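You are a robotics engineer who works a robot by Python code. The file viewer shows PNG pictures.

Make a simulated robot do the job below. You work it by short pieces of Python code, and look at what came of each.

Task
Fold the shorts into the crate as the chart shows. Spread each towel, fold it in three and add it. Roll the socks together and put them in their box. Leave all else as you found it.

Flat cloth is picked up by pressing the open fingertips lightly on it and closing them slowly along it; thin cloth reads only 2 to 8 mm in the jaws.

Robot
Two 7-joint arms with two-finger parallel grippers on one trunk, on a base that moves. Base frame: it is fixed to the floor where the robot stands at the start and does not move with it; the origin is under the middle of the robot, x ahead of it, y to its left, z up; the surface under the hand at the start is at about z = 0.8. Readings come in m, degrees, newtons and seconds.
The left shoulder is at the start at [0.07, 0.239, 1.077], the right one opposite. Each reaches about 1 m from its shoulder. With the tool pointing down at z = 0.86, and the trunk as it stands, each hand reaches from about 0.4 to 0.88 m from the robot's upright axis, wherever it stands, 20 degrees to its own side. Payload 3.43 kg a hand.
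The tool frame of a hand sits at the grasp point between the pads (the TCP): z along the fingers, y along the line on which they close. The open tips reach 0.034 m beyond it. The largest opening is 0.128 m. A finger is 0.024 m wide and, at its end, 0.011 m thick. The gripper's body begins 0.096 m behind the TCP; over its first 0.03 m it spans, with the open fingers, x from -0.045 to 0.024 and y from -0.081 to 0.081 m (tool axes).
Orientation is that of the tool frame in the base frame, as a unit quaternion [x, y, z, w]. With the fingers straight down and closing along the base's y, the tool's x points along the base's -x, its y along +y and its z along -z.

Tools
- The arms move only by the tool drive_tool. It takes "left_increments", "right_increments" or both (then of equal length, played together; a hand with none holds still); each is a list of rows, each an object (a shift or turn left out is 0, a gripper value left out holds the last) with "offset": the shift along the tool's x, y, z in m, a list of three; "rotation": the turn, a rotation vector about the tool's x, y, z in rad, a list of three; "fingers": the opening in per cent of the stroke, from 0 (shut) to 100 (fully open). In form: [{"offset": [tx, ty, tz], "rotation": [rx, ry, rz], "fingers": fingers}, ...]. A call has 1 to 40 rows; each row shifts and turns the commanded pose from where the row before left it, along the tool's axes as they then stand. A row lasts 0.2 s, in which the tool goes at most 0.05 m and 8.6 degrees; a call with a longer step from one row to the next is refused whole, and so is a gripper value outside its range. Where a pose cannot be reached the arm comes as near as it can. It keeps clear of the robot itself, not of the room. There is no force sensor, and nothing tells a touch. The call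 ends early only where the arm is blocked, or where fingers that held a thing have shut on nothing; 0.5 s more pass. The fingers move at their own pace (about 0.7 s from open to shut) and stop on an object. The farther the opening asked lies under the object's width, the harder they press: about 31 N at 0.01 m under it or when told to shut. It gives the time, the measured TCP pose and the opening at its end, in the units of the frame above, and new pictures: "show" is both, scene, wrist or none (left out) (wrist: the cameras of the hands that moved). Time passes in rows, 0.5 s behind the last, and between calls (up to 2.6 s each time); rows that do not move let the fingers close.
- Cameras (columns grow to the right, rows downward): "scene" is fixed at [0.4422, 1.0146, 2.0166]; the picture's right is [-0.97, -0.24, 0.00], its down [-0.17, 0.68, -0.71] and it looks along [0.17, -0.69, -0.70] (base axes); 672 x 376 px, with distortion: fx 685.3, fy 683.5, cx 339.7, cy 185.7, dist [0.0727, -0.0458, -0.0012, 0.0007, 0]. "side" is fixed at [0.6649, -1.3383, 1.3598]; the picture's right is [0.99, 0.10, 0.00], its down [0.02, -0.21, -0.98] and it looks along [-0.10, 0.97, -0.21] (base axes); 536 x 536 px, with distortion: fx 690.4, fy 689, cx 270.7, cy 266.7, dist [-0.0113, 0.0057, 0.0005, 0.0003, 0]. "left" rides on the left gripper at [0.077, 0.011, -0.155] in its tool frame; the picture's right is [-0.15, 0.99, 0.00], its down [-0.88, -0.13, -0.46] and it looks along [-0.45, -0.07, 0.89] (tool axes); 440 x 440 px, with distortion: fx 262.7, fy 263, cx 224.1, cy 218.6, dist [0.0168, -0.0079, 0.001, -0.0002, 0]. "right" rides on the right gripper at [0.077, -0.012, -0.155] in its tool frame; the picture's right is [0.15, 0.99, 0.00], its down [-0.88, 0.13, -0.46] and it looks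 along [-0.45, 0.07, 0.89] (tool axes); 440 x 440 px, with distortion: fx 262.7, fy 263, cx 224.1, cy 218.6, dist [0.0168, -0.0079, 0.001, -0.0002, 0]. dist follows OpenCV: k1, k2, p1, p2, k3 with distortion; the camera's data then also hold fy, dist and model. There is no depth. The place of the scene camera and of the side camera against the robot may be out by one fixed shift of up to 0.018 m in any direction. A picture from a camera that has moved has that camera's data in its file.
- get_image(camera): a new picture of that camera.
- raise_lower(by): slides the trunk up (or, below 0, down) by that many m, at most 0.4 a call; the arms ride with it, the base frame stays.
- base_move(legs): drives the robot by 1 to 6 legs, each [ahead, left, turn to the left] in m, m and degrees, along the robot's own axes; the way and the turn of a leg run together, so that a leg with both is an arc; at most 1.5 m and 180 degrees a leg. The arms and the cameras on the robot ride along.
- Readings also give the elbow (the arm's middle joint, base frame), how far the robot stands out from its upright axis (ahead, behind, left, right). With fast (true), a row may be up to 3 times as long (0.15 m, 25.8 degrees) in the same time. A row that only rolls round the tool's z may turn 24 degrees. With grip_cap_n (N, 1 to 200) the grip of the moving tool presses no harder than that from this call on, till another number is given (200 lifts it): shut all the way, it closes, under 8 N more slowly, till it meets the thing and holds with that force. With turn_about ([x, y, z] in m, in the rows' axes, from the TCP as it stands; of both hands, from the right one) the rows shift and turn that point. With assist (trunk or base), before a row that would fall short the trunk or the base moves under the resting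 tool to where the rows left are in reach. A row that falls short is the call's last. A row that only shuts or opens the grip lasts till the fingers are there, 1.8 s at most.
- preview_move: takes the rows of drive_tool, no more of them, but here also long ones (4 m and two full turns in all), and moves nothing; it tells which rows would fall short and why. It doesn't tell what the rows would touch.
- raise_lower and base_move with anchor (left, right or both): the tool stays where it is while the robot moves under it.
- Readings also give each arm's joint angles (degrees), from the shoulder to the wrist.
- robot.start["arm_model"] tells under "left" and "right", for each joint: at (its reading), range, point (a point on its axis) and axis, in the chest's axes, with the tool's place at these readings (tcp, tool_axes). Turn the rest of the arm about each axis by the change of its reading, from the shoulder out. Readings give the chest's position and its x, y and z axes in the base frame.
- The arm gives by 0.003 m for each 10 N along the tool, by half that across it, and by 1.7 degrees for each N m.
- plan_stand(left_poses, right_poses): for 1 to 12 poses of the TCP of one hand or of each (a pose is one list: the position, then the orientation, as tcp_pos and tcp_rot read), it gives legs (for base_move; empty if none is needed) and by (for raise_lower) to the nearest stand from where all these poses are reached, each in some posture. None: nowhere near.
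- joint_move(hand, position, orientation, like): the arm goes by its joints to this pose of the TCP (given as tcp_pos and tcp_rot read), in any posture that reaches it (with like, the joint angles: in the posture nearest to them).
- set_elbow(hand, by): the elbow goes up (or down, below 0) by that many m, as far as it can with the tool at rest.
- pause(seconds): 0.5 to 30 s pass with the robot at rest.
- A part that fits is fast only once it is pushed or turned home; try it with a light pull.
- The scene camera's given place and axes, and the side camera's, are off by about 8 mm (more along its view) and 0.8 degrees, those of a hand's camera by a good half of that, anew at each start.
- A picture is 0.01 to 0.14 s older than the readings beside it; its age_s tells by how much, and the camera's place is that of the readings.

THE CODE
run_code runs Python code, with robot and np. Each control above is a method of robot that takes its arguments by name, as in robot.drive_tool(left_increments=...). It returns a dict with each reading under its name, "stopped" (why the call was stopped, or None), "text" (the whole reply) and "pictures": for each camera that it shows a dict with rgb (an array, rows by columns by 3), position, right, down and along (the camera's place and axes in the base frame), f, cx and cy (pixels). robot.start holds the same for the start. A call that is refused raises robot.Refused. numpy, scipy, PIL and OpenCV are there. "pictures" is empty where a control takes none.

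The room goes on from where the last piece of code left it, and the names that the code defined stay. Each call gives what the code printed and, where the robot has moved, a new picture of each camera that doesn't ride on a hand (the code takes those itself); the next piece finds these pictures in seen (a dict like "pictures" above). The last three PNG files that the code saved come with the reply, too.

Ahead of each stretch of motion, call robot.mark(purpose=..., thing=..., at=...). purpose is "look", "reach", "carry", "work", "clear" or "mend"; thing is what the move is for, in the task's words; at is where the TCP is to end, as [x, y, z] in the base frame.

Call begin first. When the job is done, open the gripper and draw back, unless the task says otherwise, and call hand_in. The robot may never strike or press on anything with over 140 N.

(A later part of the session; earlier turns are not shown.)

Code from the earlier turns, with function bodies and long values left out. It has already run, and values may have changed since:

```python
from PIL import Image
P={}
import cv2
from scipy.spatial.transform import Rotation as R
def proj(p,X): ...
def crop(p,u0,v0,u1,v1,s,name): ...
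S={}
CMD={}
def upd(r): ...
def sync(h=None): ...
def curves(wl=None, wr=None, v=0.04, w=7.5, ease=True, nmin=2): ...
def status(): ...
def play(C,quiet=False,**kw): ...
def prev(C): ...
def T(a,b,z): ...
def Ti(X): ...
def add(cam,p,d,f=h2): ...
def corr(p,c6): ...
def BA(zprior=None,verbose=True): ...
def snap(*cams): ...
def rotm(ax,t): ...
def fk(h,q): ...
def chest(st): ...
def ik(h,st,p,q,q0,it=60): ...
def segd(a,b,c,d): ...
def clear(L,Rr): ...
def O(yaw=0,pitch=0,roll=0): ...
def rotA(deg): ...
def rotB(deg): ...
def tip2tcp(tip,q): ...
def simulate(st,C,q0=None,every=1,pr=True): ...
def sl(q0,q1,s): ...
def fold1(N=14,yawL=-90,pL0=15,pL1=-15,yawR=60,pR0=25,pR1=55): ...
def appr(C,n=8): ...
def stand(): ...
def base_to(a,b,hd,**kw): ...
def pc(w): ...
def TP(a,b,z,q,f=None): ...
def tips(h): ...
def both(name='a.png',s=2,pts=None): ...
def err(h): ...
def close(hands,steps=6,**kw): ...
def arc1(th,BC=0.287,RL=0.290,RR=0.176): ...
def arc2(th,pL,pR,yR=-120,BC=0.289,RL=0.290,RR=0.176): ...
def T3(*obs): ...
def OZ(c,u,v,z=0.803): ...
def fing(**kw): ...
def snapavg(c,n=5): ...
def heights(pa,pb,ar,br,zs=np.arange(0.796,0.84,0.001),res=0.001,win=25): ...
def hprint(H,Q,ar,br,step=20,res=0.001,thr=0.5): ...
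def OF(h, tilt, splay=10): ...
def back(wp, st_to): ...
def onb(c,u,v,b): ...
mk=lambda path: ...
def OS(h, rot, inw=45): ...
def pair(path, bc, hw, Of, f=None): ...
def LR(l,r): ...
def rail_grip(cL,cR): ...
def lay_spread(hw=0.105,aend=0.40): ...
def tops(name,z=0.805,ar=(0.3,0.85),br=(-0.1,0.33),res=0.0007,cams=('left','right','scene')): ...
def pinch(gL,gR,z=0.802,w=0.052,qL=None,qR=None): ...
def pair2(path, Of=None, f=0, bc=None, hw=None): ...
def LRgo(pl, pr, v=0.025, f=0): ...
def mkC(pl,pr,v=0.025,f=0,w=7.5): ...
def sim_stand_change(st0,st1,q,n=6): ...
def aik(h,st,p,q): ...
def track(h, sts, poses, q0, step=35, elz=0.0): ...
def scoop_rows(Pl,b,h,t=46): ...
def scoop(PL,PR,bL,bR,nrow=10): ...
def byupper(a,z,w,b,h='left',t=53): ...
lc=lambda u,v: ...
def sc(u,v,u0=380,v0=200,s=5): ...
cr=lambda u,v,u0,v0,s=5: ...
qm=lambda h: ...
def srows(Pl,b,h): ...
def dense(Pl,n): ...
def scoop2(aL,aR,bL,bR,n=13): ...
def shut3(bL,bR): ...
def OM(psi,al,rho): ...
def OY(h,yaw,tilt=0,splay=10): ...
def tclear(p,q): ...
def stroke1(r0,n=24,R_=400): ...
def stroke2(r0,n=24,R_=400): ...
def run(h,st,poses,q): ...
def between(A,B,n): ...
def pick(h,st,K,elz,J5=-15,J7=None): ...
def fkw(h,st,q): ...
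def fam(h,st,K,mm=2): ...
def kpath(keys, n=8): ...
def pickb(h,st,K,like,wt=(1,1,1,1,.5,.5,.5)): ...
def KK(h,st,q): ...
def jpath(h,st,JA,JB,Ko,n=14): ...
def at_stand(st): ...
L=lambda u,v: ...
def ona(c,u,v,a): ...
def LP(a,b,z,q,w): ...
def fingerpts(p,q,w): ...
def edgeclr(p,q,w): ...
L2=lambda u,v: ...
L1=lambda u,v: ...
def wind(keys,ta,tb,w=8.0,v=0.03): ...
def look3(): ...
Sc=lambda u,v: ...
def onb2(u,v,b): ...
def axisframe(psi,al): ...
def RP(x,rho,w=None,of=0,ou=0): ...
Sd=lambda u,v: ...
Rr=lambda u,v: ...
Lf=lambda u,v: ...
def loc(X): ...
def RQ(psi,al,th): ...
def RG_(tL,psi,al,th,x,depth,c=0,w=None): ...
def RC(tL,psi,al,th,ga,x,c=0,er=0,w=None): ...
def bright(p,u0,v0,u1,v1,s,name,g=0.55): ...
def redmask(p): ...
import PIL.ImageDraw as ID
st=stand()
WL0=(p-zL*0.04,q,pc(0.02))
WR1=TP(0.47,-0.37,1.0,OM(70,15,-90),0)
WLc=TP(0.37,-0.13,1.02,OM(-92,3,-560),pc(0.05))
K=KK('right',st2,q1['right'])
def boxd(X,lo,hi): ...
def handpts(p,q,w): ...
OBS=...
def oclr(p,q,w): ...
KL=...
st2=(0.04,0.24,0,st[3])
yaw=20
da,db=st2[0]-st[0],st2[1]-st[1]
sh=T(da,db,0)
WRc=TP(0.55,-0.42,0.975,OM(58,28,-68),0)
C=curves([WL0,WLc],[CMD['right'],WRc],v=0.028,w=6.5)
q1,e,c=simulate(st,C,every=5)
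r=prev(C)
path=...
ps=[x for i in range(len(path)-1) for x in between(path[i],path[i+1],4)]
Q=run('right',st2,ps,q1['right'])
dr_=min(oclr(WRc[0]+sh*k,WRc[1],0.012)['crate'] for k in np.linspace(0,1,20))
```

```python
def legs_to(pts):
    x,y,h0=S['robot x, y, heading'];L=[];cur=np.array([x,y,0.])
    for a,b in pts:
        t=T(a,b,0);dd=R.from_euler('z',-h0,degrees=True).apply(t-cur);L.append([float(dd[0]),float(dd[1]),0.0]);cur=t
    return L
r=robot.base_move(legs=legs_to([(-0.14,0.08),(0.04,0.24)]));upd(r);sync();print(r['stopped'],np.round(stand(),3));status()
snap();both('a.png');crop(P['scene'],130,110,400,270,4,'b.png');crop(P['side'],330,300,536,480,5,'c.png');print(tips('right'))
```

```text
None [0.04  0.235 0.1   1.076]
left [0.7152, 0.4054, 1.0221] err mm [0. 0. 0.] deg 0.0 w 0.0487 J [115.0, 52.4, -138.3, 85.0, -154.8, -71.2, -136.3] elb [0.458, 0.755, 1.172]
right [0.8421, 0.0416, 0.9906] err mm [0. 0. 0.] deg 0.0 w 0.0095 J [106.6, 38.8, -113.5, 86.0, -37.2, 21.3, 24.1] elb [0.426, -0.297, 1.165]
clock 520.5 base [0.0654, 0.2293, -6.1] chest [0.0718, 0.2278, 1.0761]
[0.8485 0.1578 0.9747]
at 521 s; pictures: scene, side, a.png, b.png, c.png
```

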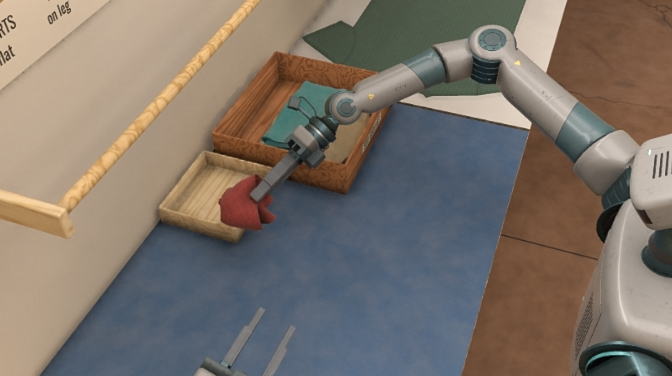

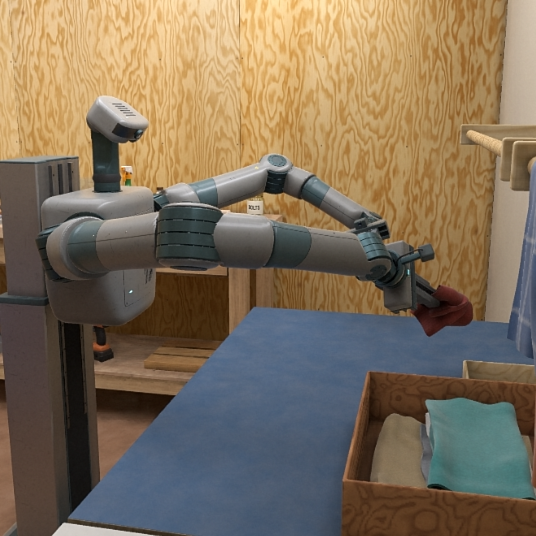

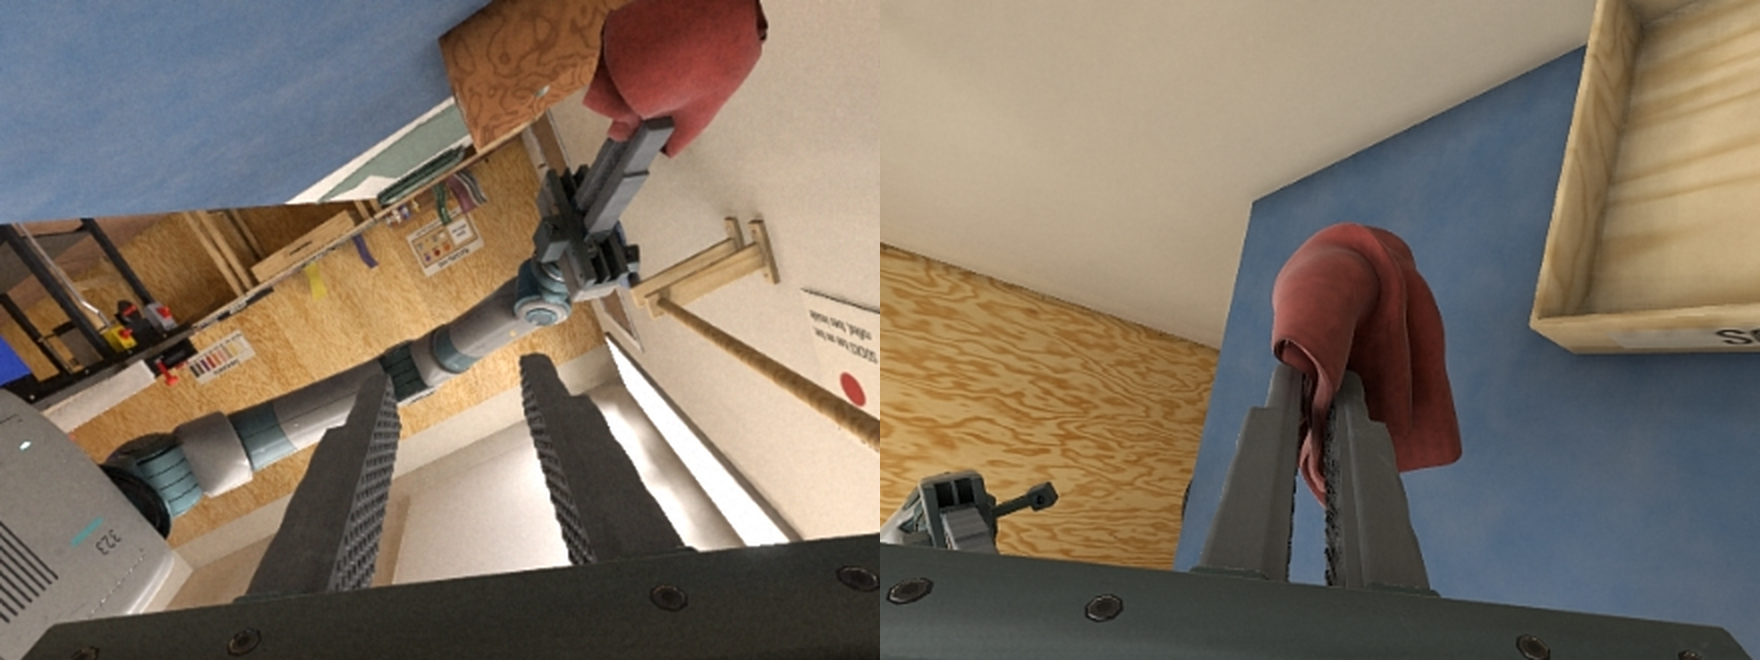

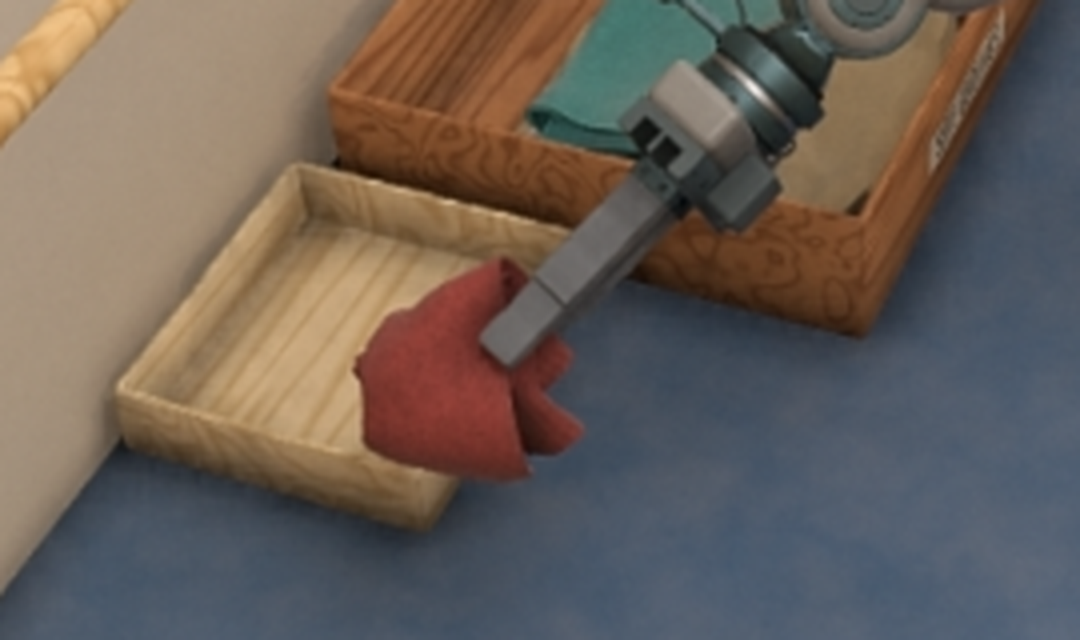

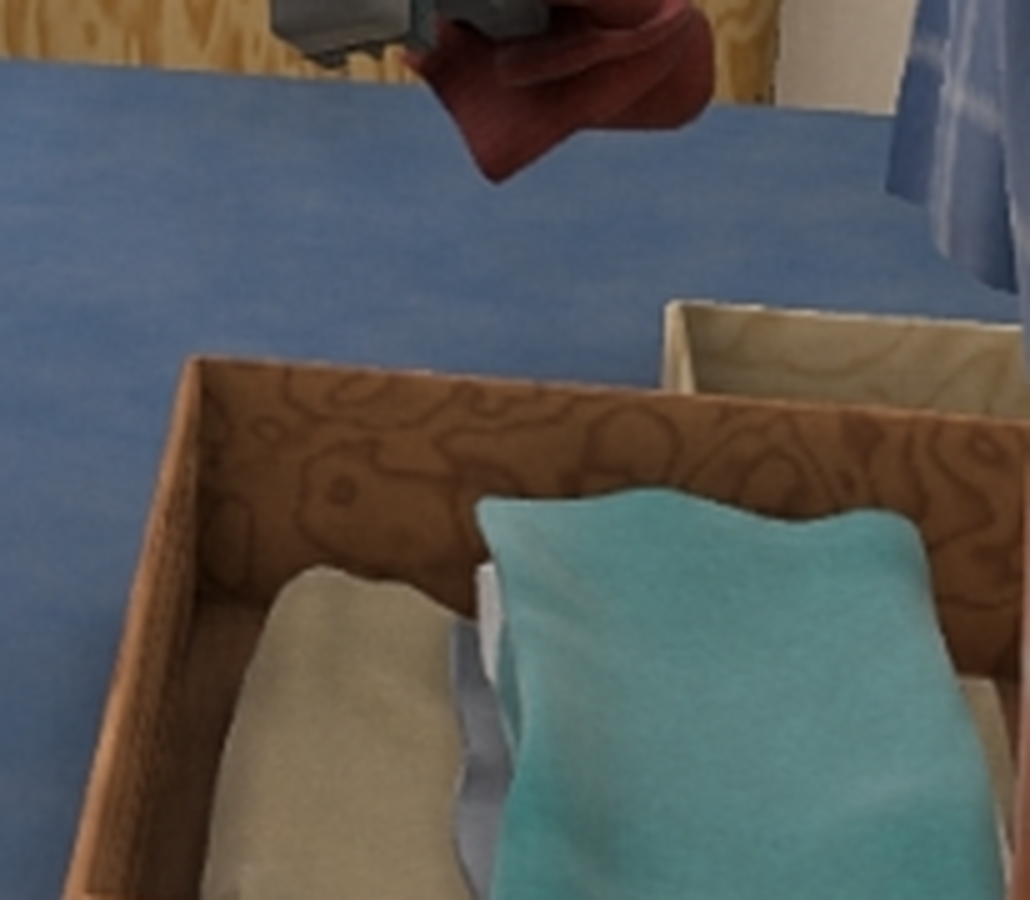

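```python
pr,qr,_=CMD['right'];tipR=pr+qr.apply([0,0,0.034])
g=np.mgrid[-0.1:0.1:0.003,-0.09:0.1:0.003,-0.08:0.12:0.003].reshape(3,-1).T;Wd=tipR+qr.apply(g)
ok=np.ones(len(g),bool);nred=np.zeros(len(g),int)
for c in('side','scene','left','right'):
    red,grey=redmask(P[c]);al=cv2.morphologyEx((red|grey).astype(np.uint8),cv2.MORPH_CLOSE,np.ones((3,3)))>0
    uv=np.round(proj(P[c],Wd)).astype(int);H,W_=red.shape;ins=(uv[:,0]>=0)&(uv[:,0]<W_)&(uv[:,1]>=0)&(uv[:,1]<H);u=np.clip(uv[:,0],0,W_-1);v=np.clip(uv[:,1],0,H-1)
    ok&=al[v,u]|~ins;nred+=red[v,u]&ins
V=g[ok&(nred>=3)];print(len(V),V.min(0),V.max(0))
def drawV(V,q,name):
    X=Ti(q.apply(V));im=Image.new('RGB',(1500,500),'white');dr=ID.Draw(im);F=Ti(q.apply(np.array([[x,y,z] for x in(-0.012,0.012) for y in(-0.016,-0.005,0.005,0.016) for z in np.linspace(-0.08,0,30)])))
    for k,(i,si,j) in enumerate([(0,1,2),(1,-1,2),(1,-1,0)]):
        for x in X: u=k*500+250+si*x[i]*2200;v=250-x[j]*2200;dr.ellipse([u-3,v-3,u+3,v+3],fill=(200,60,60))
        for x in F: u=k*500+250+si*x[i]*2200;v=250-x[j]*2200;dr.ellipse([u-1,v-1,u+1,v+1],fill=(0,0,0))
        for t in np.arange(-0.1,0.101,0.02):
            u=k*500+250+t*2200;cl=(0,0,255) if abs(t)<1e-6 else (200,200,200);dr.line([u,30,u,470],fill=cl);dr.line([k*500+20,250-t*2200,k*500+480,250-t*2200],fill=cl)
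        dr.text((k*500+10,5),['a right, z up','-b right, z up','-b right, a up'][k],fill='black')
    im.save(name);print(X.min(0),X.max(0))
drawV(V,OM(20,40,-60),'a.png')
print('box near-left top',T3((P['right'],(1532-880)/2,325/2),(P['side'],)+cr(668,302,330,300,5)),OZ('right',(1532-880)/2,325/2,0.85),'bottom',OZ('right',(1572-880)/2,352/2,0.8005))
print('inner floor corner z?',T3((P['right'],(1583-880)/2,312/2),(P['side'],)+cr(668,302,330,300,5))[1], OZ('right',(1642-880)/2,22/2,0.807))
print('cuff corner',(lambda X:qr.inv().apply(T(*X[0])-tipR).round(3))(T3((P['right'],(1461-880)/2,458/2),(P['side'],)+cr(497,182,330,300,5))))
```

```text
23617 [-0.076 -0.048 -0.062] [0.074 0.084 0.082]
[-0.0507 -0.0964 -0.0805] [0.0737 0.0713 0.045 ]
box near-left top (array([0.9158, 0.1515, 0.8477]), [0.0012, 0.0012]) [0.9162 0.1504 0.85  ] bottom [0.9158 0.1529 0.8005]
inner floor corner z? [0.0026, 0.0026] [1.1103 0.1472 0.807 ]
cuff corner [-0.027  0.071  0.02 ]
at 521 s; pictures: a.png
```

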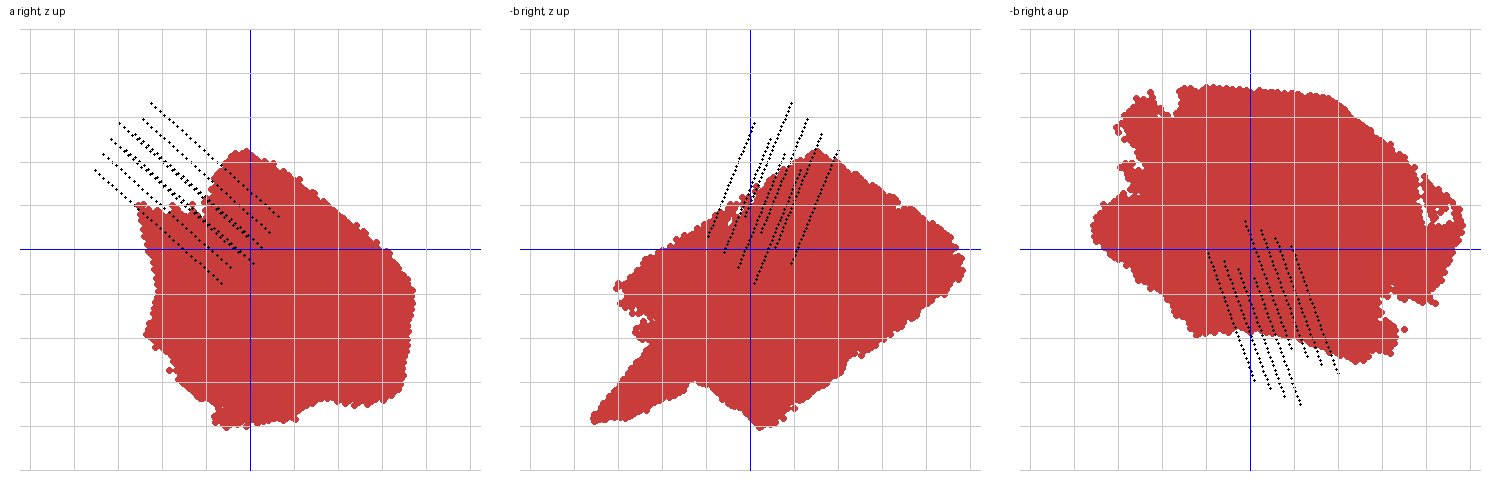

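```python
st=stand()
for yaw,be,th,a,b,z in[(10,40,60,1.003,0.035,0.845),(10,40,70,1.003,0.035,0.845),(5,40,70,1.003,0.03,0.845),(10,42,75,1.003,0.035,0.843),(5,42,75,1.003,0.03,0.843)]:
    p,q,f=TP(a,b,z,OM(yaw,be,-th));print(yaw,be,th,oclr(p,q,0.012),oclr(p,q,0.035)['near'])
W=[TP(0.965,0.10,0.965,OM(24,35,-66),0),TP(1.012,0.08,0.905,OM(10,40,-68),0)]
W2=[TP(1.012,0.07,0.878,OM(9,40,-69),0),TP(1.008,0.05,0.86,OM(8,40,-70),0),TP(1.003,0.03,0.846,OM(7,40,-70),0)]
C=curves(None,W+W2,v=0.022,w=6.5)
q1,e,c=simulate(st,C,every=3);print(e,c);prev(C)
print({k:min(oclr(p,q,0.012)[k] for p,q,f in C['right']) for k in OBS})
```

```text
10 40 60 {'crate': 0.029, 'near': 0.018, 'right': 0.045, 'left': 0.085, 'floor': 0.021} 0.009
10 40 70 {'crate': 0.037, 'near': 0.017, 'right': 0.049, 'left': 0.087, 'floor': 0.022} 0.008
5 40 70 {'crate': 0.047, 'near': 0.017, 'right': 0.057, 'left': 0.092, 'floor': 0.022} 0.007
10 42 75 {'crate': 0.043, 'near': 0.018, 'right': 0.053, 'left': 0.088, 'floor': 0.02} 0.008
5 42 75 {'crate': 0.053, 'near': 0.018, 'right': 0.061, 'left': 0.093, 'floor': 0.02} 0.007
0  l e0.000 [ 114   51 -138   83 -154  -72 -136] el[0.38 0.8  1.17] r e0.000 [ 107   37 -115   83  -37   20   26] el[ 0.46 -0.24  1.17] clr 0.346
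3  l e0.000 [ 114   51 -138   83 -154  -72 -136] el[0.38 0.8  1.17] r e0.000 [ 117   26 -137   78  -36    9   47] el[ 0.47 -0.17  1.24] clr 0.349
6  l e0.000 [ 114   51 -138   83 -154  -72 -136] el[0.38 0.8  1.17] r e0.000 [ 118   15 -147   69  -70   10   98] el[ 0.49 -0.1   1.25] clr 0.349
9  l e0.000 [ 114   51 -138   83 -154  -72 -136] el[0.38 0.8  1.17] r e0.000 [ 111   10 -147   58  -77   18  114] el[ 0.51 -0.06  1.2 ] clr 0.349
12  l e0.000 [ 114   51 -138   83 -154  -72 -136] el[0.38 0.8  1.17] r e0.000 [ 108   14 -147   61  -94   16  131] el[ 0.52 -0.09  1.18] clr 0.349
13  l e0.000 [ 114   51 -138   83 -154  -72 -136] el[0.38 0.8  1.17] r e0.000 [ 107   15 -147   61  -97   16  134] el[ 0.52 -0.1   1.18] clr 0.349
0.00026896164559036574 0.3461040835357341
14 rows: every row is in reach
{'crate': 0.041, 'near': 0.018, 'right': 0.053, 'left': 0.062, 'floor': 0.023}
at 521 s; pictures: scene, side
```

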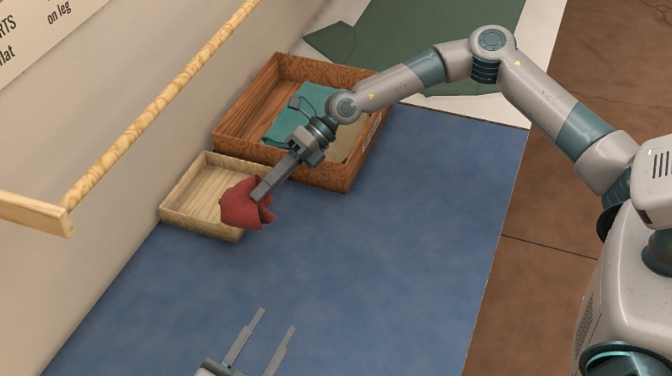

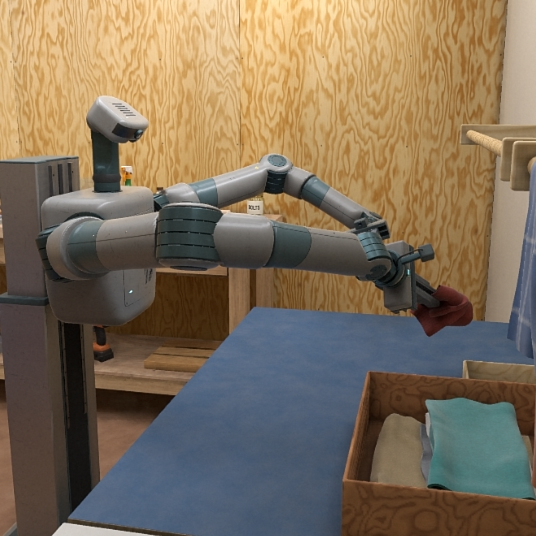

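```python
C=curves(None,W,v=0.025,w=6)
robot.mark(purpose='carry',thing='the roll of socks to their box',at=[float(x) for x in W2[-1][0]])
play(C);snap();both('a.png');crop(P['scene'],150,120,310,250,6,'b.png');crop(P['side'],420,300,536,400,7,'c.png');print(tips('right'))
```

```text
left [0.7155, 0.406, 1.0214] err mm [ 0.3  0.6 -0.7] deg 0.0 w 0.0487 J [115.0, 52.4, -138.3, 85.0, -154.9, -71.1, -136.2] elb [0.457, 0.755, 1.172]
right [0.9895, -0.0311, 0.9271] err mm [0.8 0.4 0.2] deg 0.4 w 0.009 J [110.3, 14.5, -138.4, 61.3, -89.1, 22.6, 118.5] elb [0.503, -0.145, 1.199]
clock 523.5 base [0.0654, 0.2292, -6.1] chest [0.0724, 0.2285, 1.0757]
[1.0127 0.0805 0.9052]
at 524 s; pictures: scene, side, a.png, b.png, c.png
```

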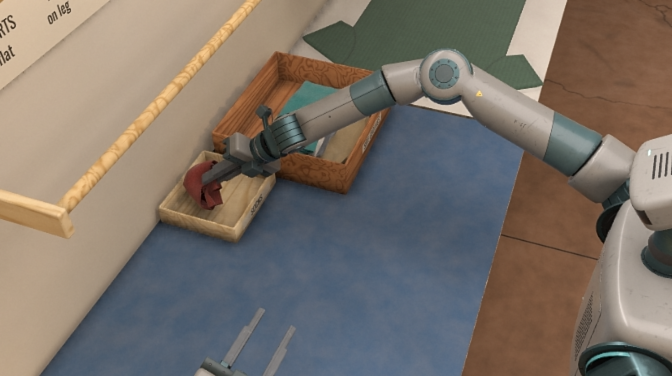

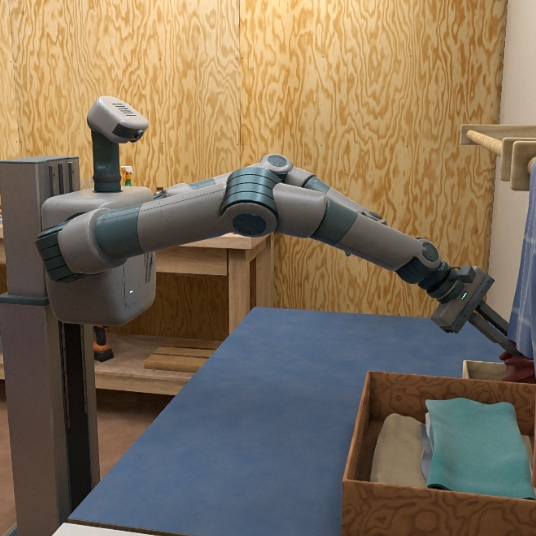

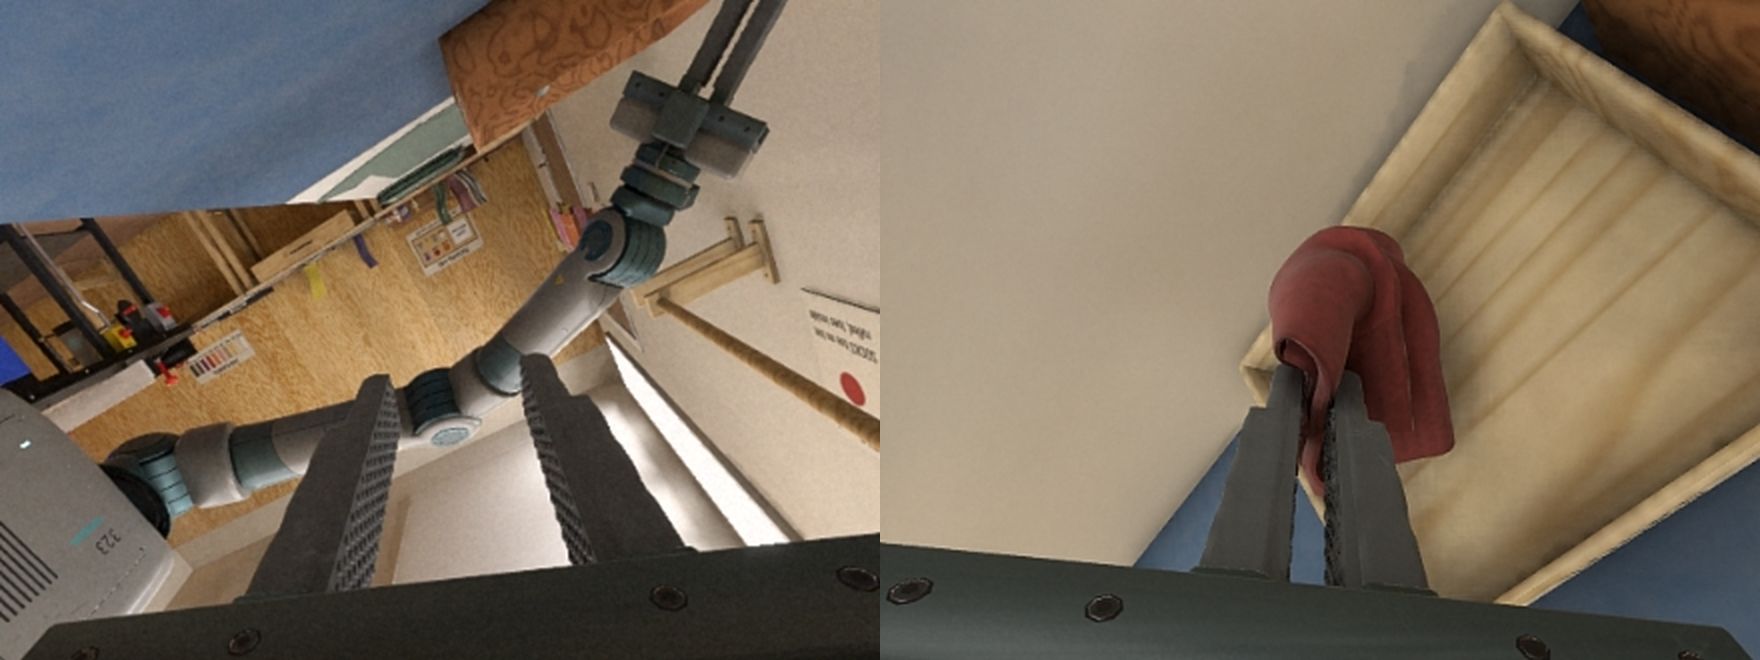

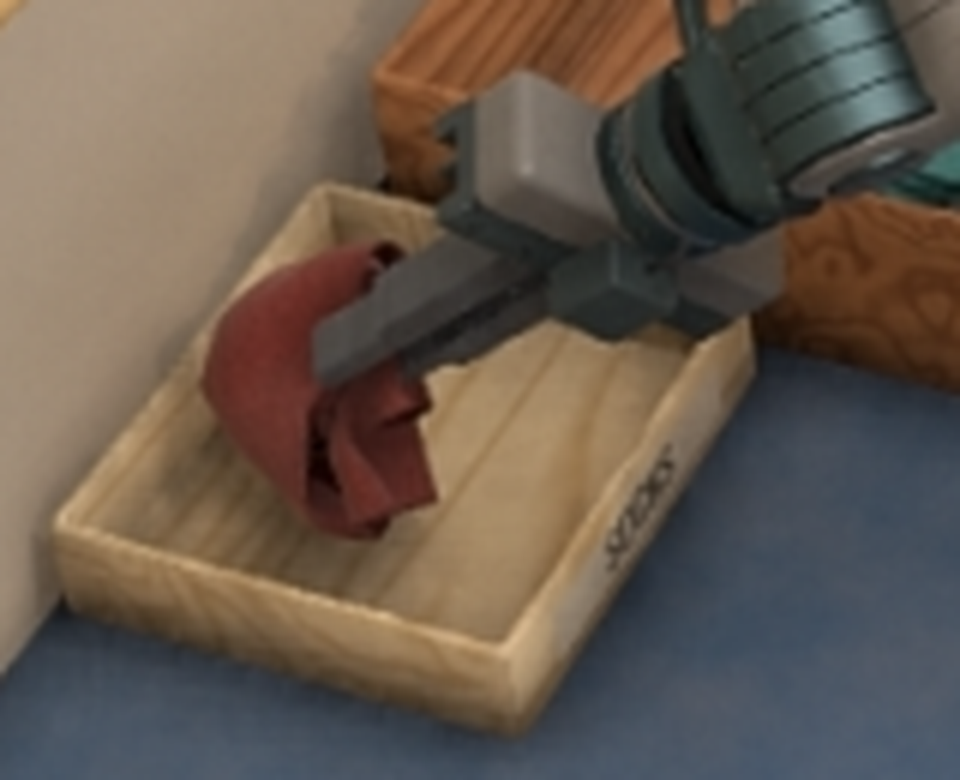

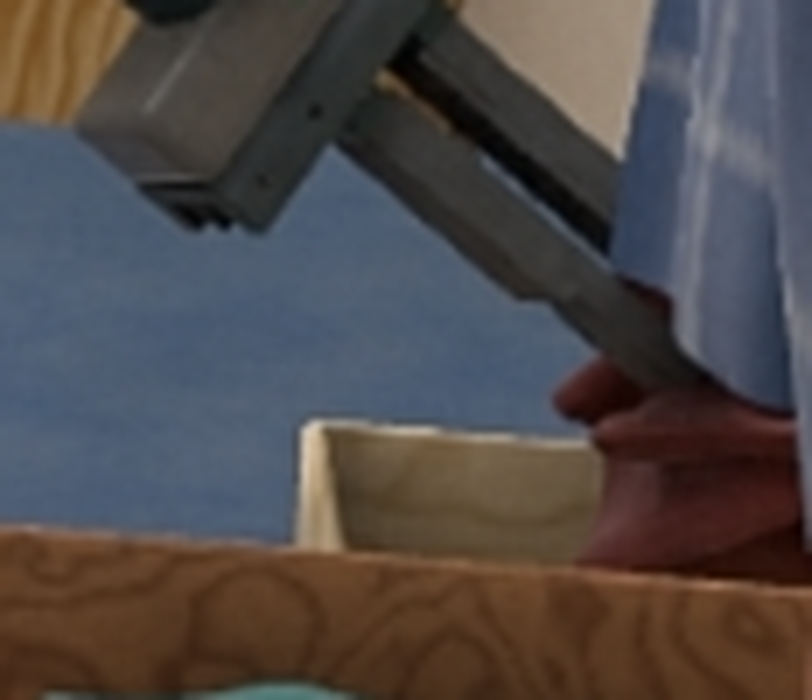

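```python
W2=[TP(1.018,0.076,0.884,OM(9,40,-68),0),TP(1.011,0.053,0.863,OM(8,40,-69),0),TP(1.001,0.028,0.847,OM(7,40,-70),0)]
C=curves(None,W2,v=0.013,w=6)
print({k:min(oclr(p,q,0.012)[k] for p,q,f in C['right']) for k in OBS})
if 'every row' in prev(C)['text']:
    robot.mark(purpose='carry',thing='the roll of socks to their box',at=[float(x) for x in W2[-1][0]])
    play(C);snap();bright(P['right'],130,70,350,290,4,'a.png',0.7);crop(P['scene'],150,130,300,250,7,'b.png');print(tips('right'))
```

```text
{'crate': 0.04, 'near': 0.017, 'right': 0.055, 'left': 0.06, 'floor': 0.024}
8 rows: every row is in reach
left [0.7156, 0.4057, 1.0216] err mm [ 0.4  0.3 -0.5] deg 0.0 w 0.0487 J [115.0, 52.4, -138.3, 85.0, -154.8, -71.2, -136.2] elb [0.457, 0.755, 1.172]
right [0.9729, -0.0808, 0.8693] err mm [ 0.8 -0.2  0.4] deg 0.4 w 0.009 J [100.1, 24.5, -121.3, 65.4, -113.2, 30.7, 128.0] elb [0.492, -0.211, 1.13]
clock 527.6 base [0.0654, 0.2292, -6.1] chest [0.0724, 0.2282, 1.0756]
[1.0017 0.0281 0.8474]
at 528 s; pictures: scene, side, a.png, b.png
```

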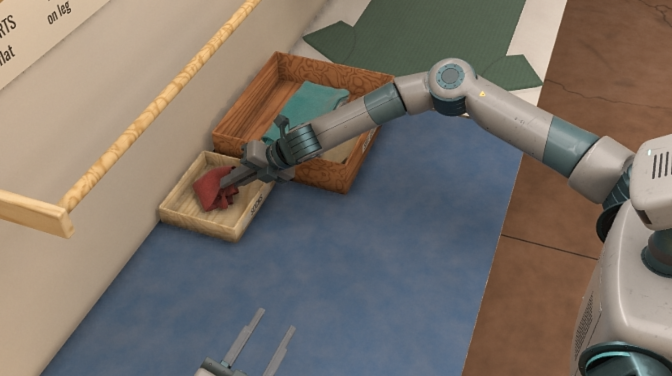

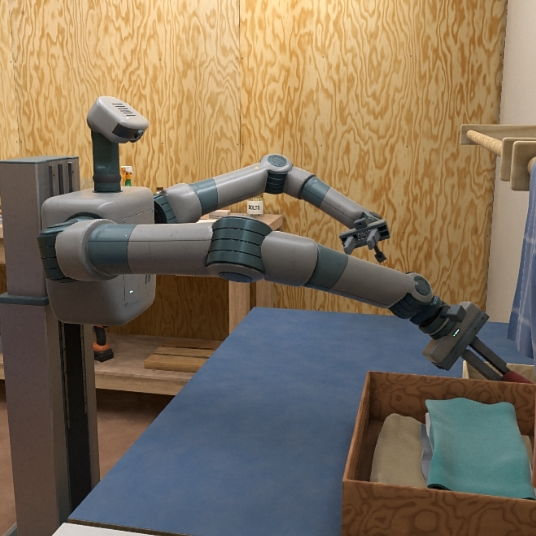

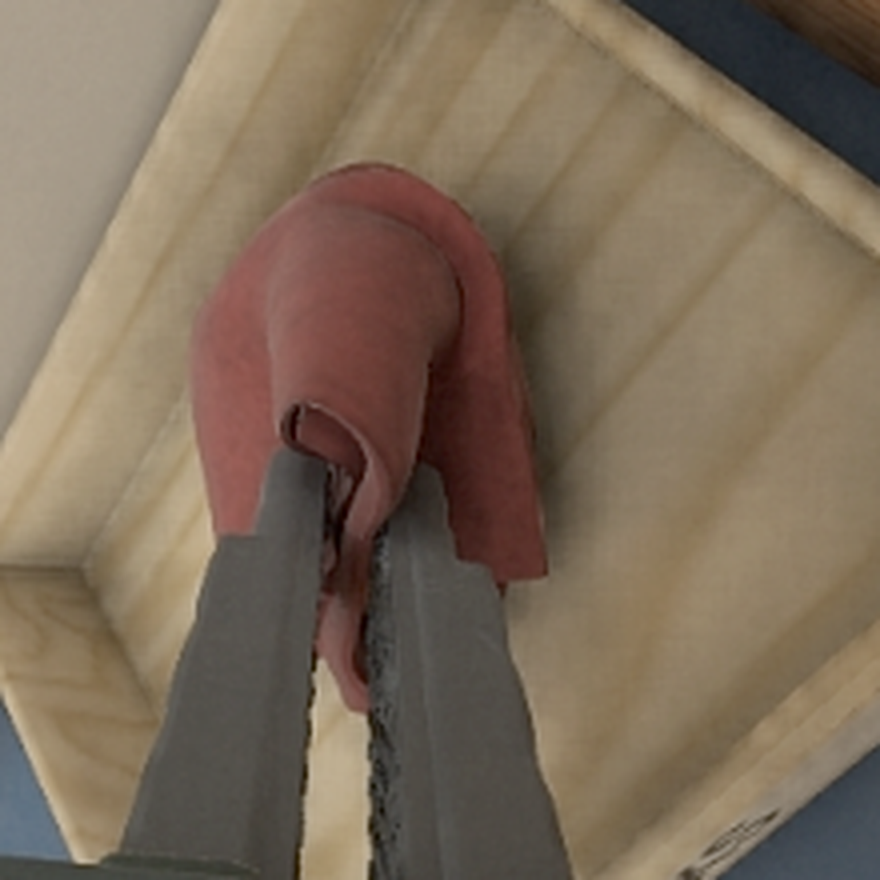

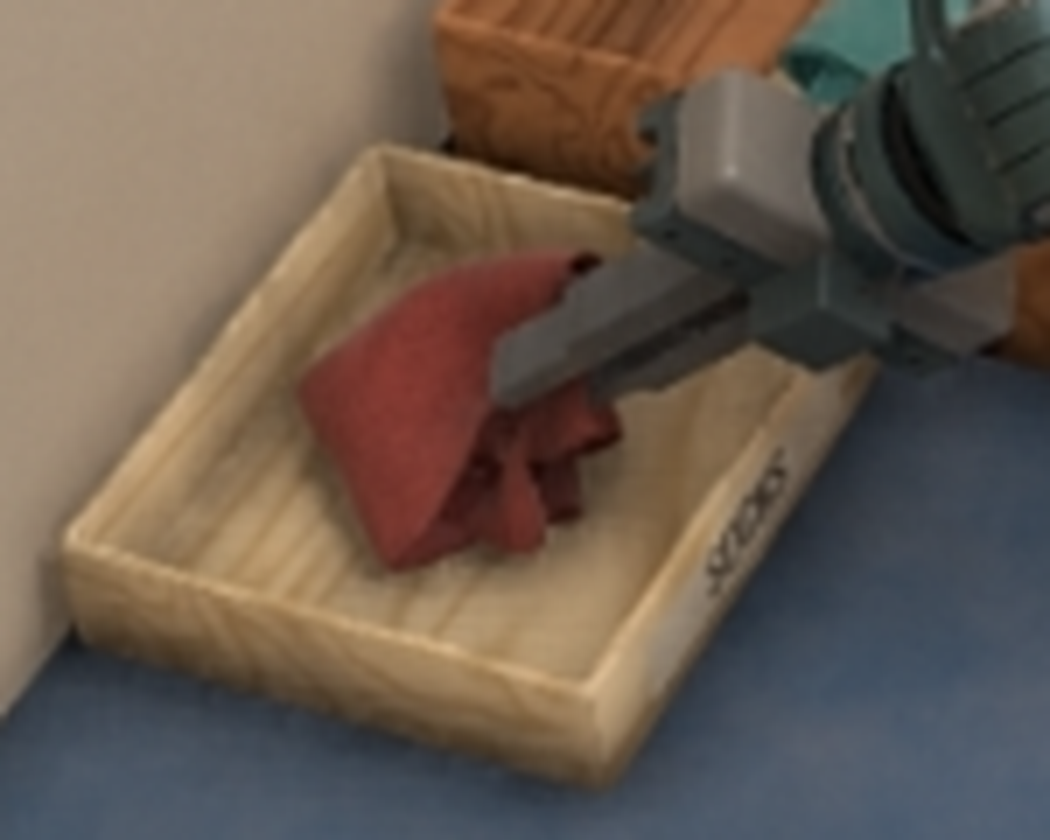

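```python
Wa=TP(1.001,0.026,0.837,OM(7,47,-70),0)
C=curves(None,[Wa],v=0.01,w=5)
p,q,_=Wa
C['right']+=[(p,q,pc(x)) for x in(0.016,0.024,0.032)]
keep=CMD['right'];CMD['right']=C['right'][-1]
Wb=[TP(0.978,0.022,0.847,OM(7,52,-62),pc(0.036)),TP(0.962,0.018,0.872,OM(7,54,-55),pc(0.04))]
C2=curves(None,Wb,v=0.009,w=5);CMD['right']=keep
for p,q,f in C['right']+C2['right']: print(Ti(p+q.apply([0,0,0.034])).round(3),oclr(p,q,max(0.012,f*0.00128)))
prev({'right':C['right']+C2['right']})
```

```text
[1.001 0.028 0.844] {'crate': 0.04, 'near': 0.017, 'right': 0.055, 'left': 0.095, 'floor': 0.021}
[1.001 0.026 0.84 ] {'crate': 0.039, 'near': 0.017, 'right': 0.055, 'left': 0.096, 'floor': 0.017}
[1.001 0.026 0.837] {'crate': 0.04, 'near': 0.017, 'right': 0.055, 'left': 0.096, 'floor': 0.015}
[1.001 0.026 0.837] {'crate': 0.04, 'near': 0.015, 'right': 0.055, 'left': 0.095, 'floor': 0.014}
[1.001 0.026 0.837] {'crate': 0.04, 'near': 0.012, 'right': 0.054, 'left': 0.093, 'floor': 0.011}
[1.001 0.026 0.837] {'crate': 0.04, 'near': 0.009, 'right': 0.052, 'left': 0.092, 'floor': 0.009}
[0.997 0.025 0.838] {'crate': 0.039, 'near': 0.006, 'right': 0.051, 'left': 0.092, 'floor': 0.01}
[0.989 0.024 0.841] {'crate': 0.035, 'near': 0.003, 'right': 0.048, 'left': 0.092, 'floor': 0.013}
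[0.982 0.023 0.844] {'crate': 0.032, 'near': 0.002, 'right': 0.046, 'left': 0.092, 'floor': 0.017}
[0.976 0.022 0.849] {'crate': 0.032, 'near': 0.004, 'right': 0.045, 'left': 0.093, 'floor': 0.022}
[0.971 0.02  0.854] {'crate': 0.035, 'near': 0.008, 'right': 0.045, 'left': 0.093, 'floor': 0.027}
[0.967 0.02  0.861] {'crate': 0.039, 'near': 0.008, 'right': 0.046, 'left': 0.095, 'floor': 0.034}
[0.963 0.018 0.868] {'crate': 0.046, 'near': 0.009, 'right': 0.046, 'left': 0.097, 'floor': 0.041}
[0.962 0.018 0.872] {'crate': 0.05, 'near': 0.011, 'right': 0.046, 'left': 0.098, 'floor': 0.045}
14 rows: every row is in reach
at 528 s; pictures: scene, side
```

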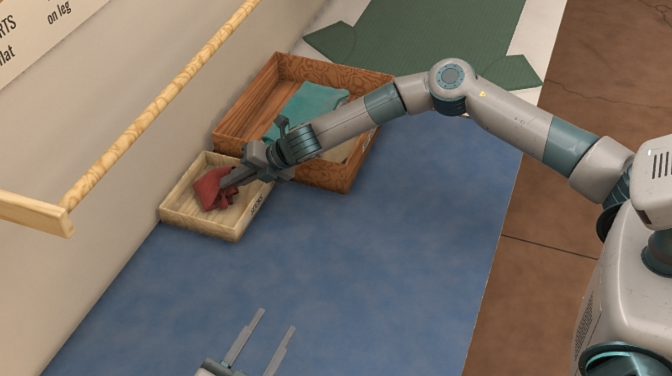

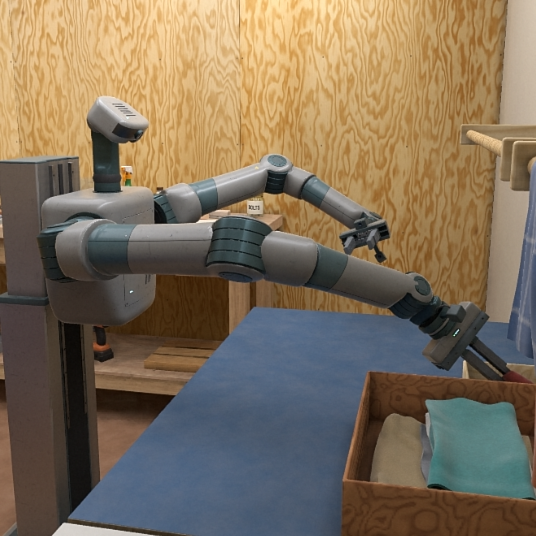

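```python
Wa=TP(1.003,0.026,0.838,OM(7,50,-70),0)
C=curves(None,[Wa],v=0.01,w=5)
p,q,_=Wa
C['right']+=[(p,q,pc(x)) for x in(0.016,0.023,0.03)]
print({k:min(oclr(p,q,max(0.012,f*0.00128))[k] for p,q,f in C['right']) for k in OBS})
robot.mark(purpose='carry',thing='the roll of socks to their box',at=[float(x) for x in Wa[0]])
play(C);snap();bright(P['right'],130,70,350,290,4,'a.png',0.7);crop(P['scene'],150,130,300,250,7,'b.png');print(tips('right'))
```

```text
{'crate': 0.04, 'near': 0.014, 'right': 0.053, 'left': 0.092, 'floor': 0.012}
left [0.7156, 0.4058, 1.0216] err mm [ 0.4  0.4 -0.5] deg 0.0 w 0.0487 J [115.1, 52.4, -138.3, 85.0, -154.9, -71.2, -136.2] elb [0.457, 0.755, 1.172]
right [0.9782, -0.0828, 0.8636] err mm [ 0.1 -0.  -0.4] deg 0.3 w 0.0302 J [98.2, 20.6, -117.0, 53.5, -90.6, 39.6, 103.7] elb [0.506, -0.183, 1.12]
clock 529.1 base [0.0654, 0.2292, -6.1] chest [0.0725, 0.2282, 1.0756]
[1.0031 0.0261 0.8375]
at 529 s; pictures: scene, side, a.png, b.png
```

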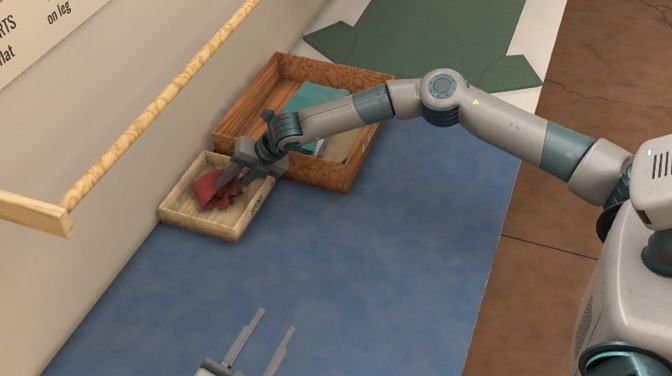

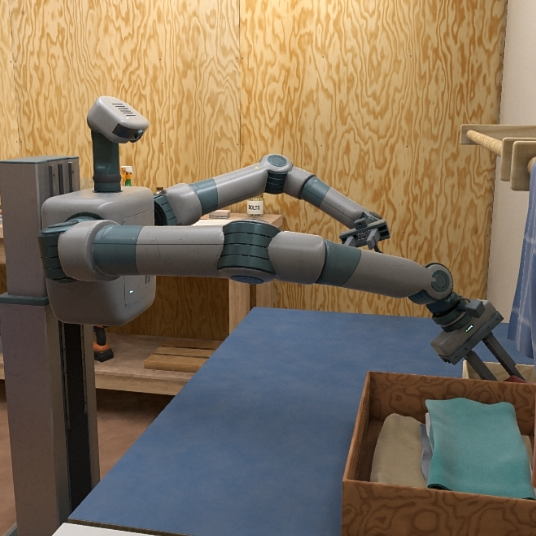

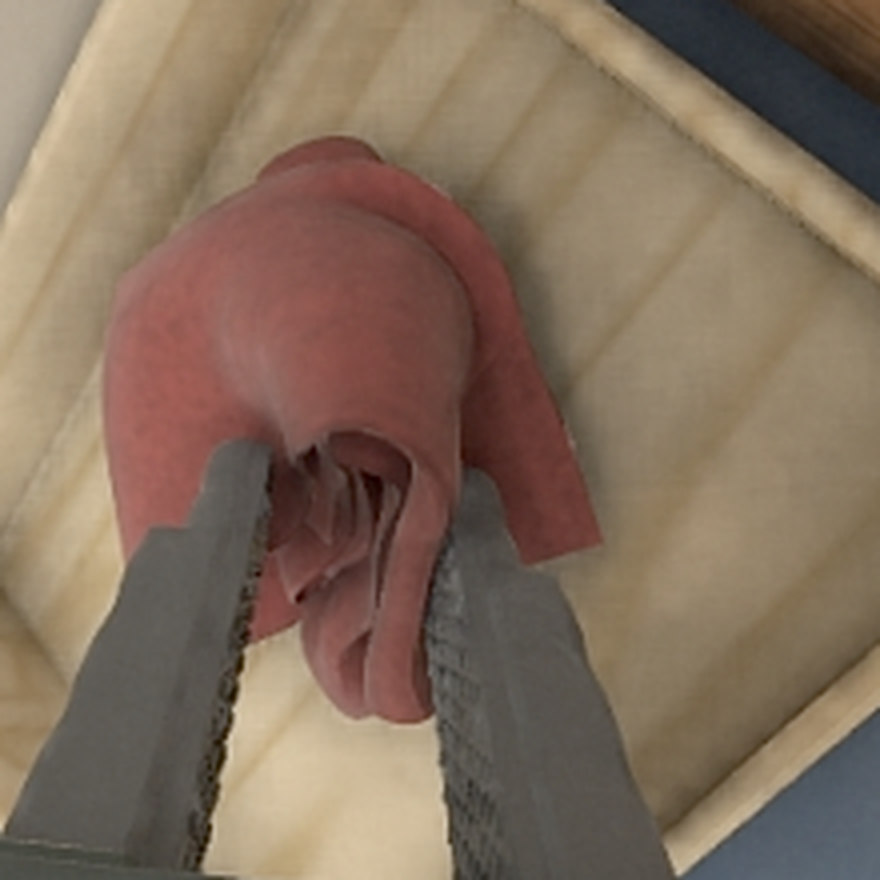

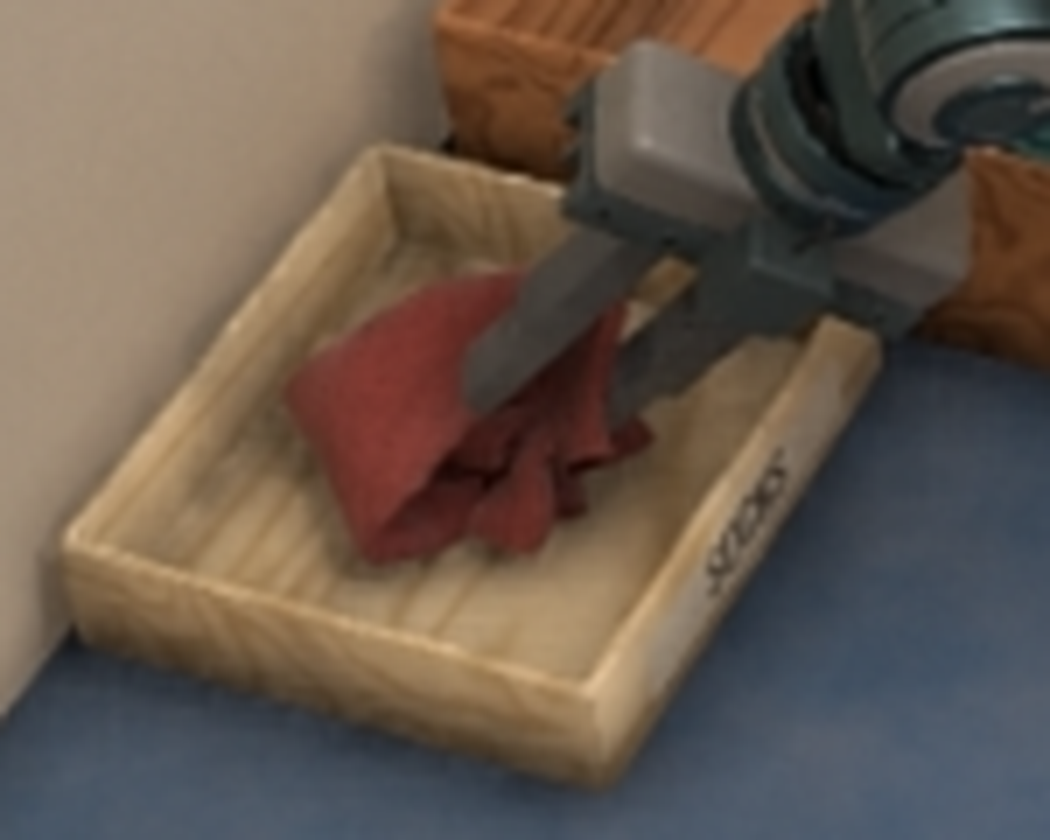

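```python
Wb=[TP(0.986,0.024,0.851,OM(7,57,-66),pc(0.04)),TP(0.968,0.022,0.878,OM(7,60,-62),pc(0.05)),TP(0.93,0.02,0.93,OM(7,60,-55),pc(0.07))]
C=curves(None,Wb,v=0.011,w=5)
cl={k:min(oclr(p,q,max(0.012,f*0.00128))[k] for p,q,f in C['right']) for k in OBS};print(cl)
if 'every row' in prev(C)['text'] and min(cl.values())>0.008:
    robot.mark(purpose='clear',thing='the roll of socks',at=[float(x) for x in Wb[-1][0]])
    play(C);snap();bright(P['right'],100,20,380,300,3,'a.png',0.7);crop(P['scene'],150,130,300,250,7,'b.png');print(tips('right'))
```

```text
{'crate': 0.04, 'near': 0.011, 'right': 0.05, 'left': 0.091, 'floor': 0.015}
12 rows: every row is in reach
left [0.7156, 0.4057, 1.0216] err mm [ 0.4  0.3 -0.5] deg 0.0 w 0.0487 J [115.0, 52.4, -138.3, 85.0, -154.8, -71.2, -136.3] elb [0.458, 0.755, 1.172]
right [0.9094, -0.081, 0.959] err mm [-0.3 -0.2 -0.4] deg 0.3 w 0.0686 J [109.5, 25.4, -115.7, 64.9, -83.1, 56.2, 88.3] elb [0.475, -0.214, 1.196]
clock 532.0 base [0.0654, 0.2292, -6.1] chest [0.0722, 0.2281, 1.076]
[0.9298 0.0197 0.9296]
at 532 s; pictures: scene, side, a.png, b.png
```

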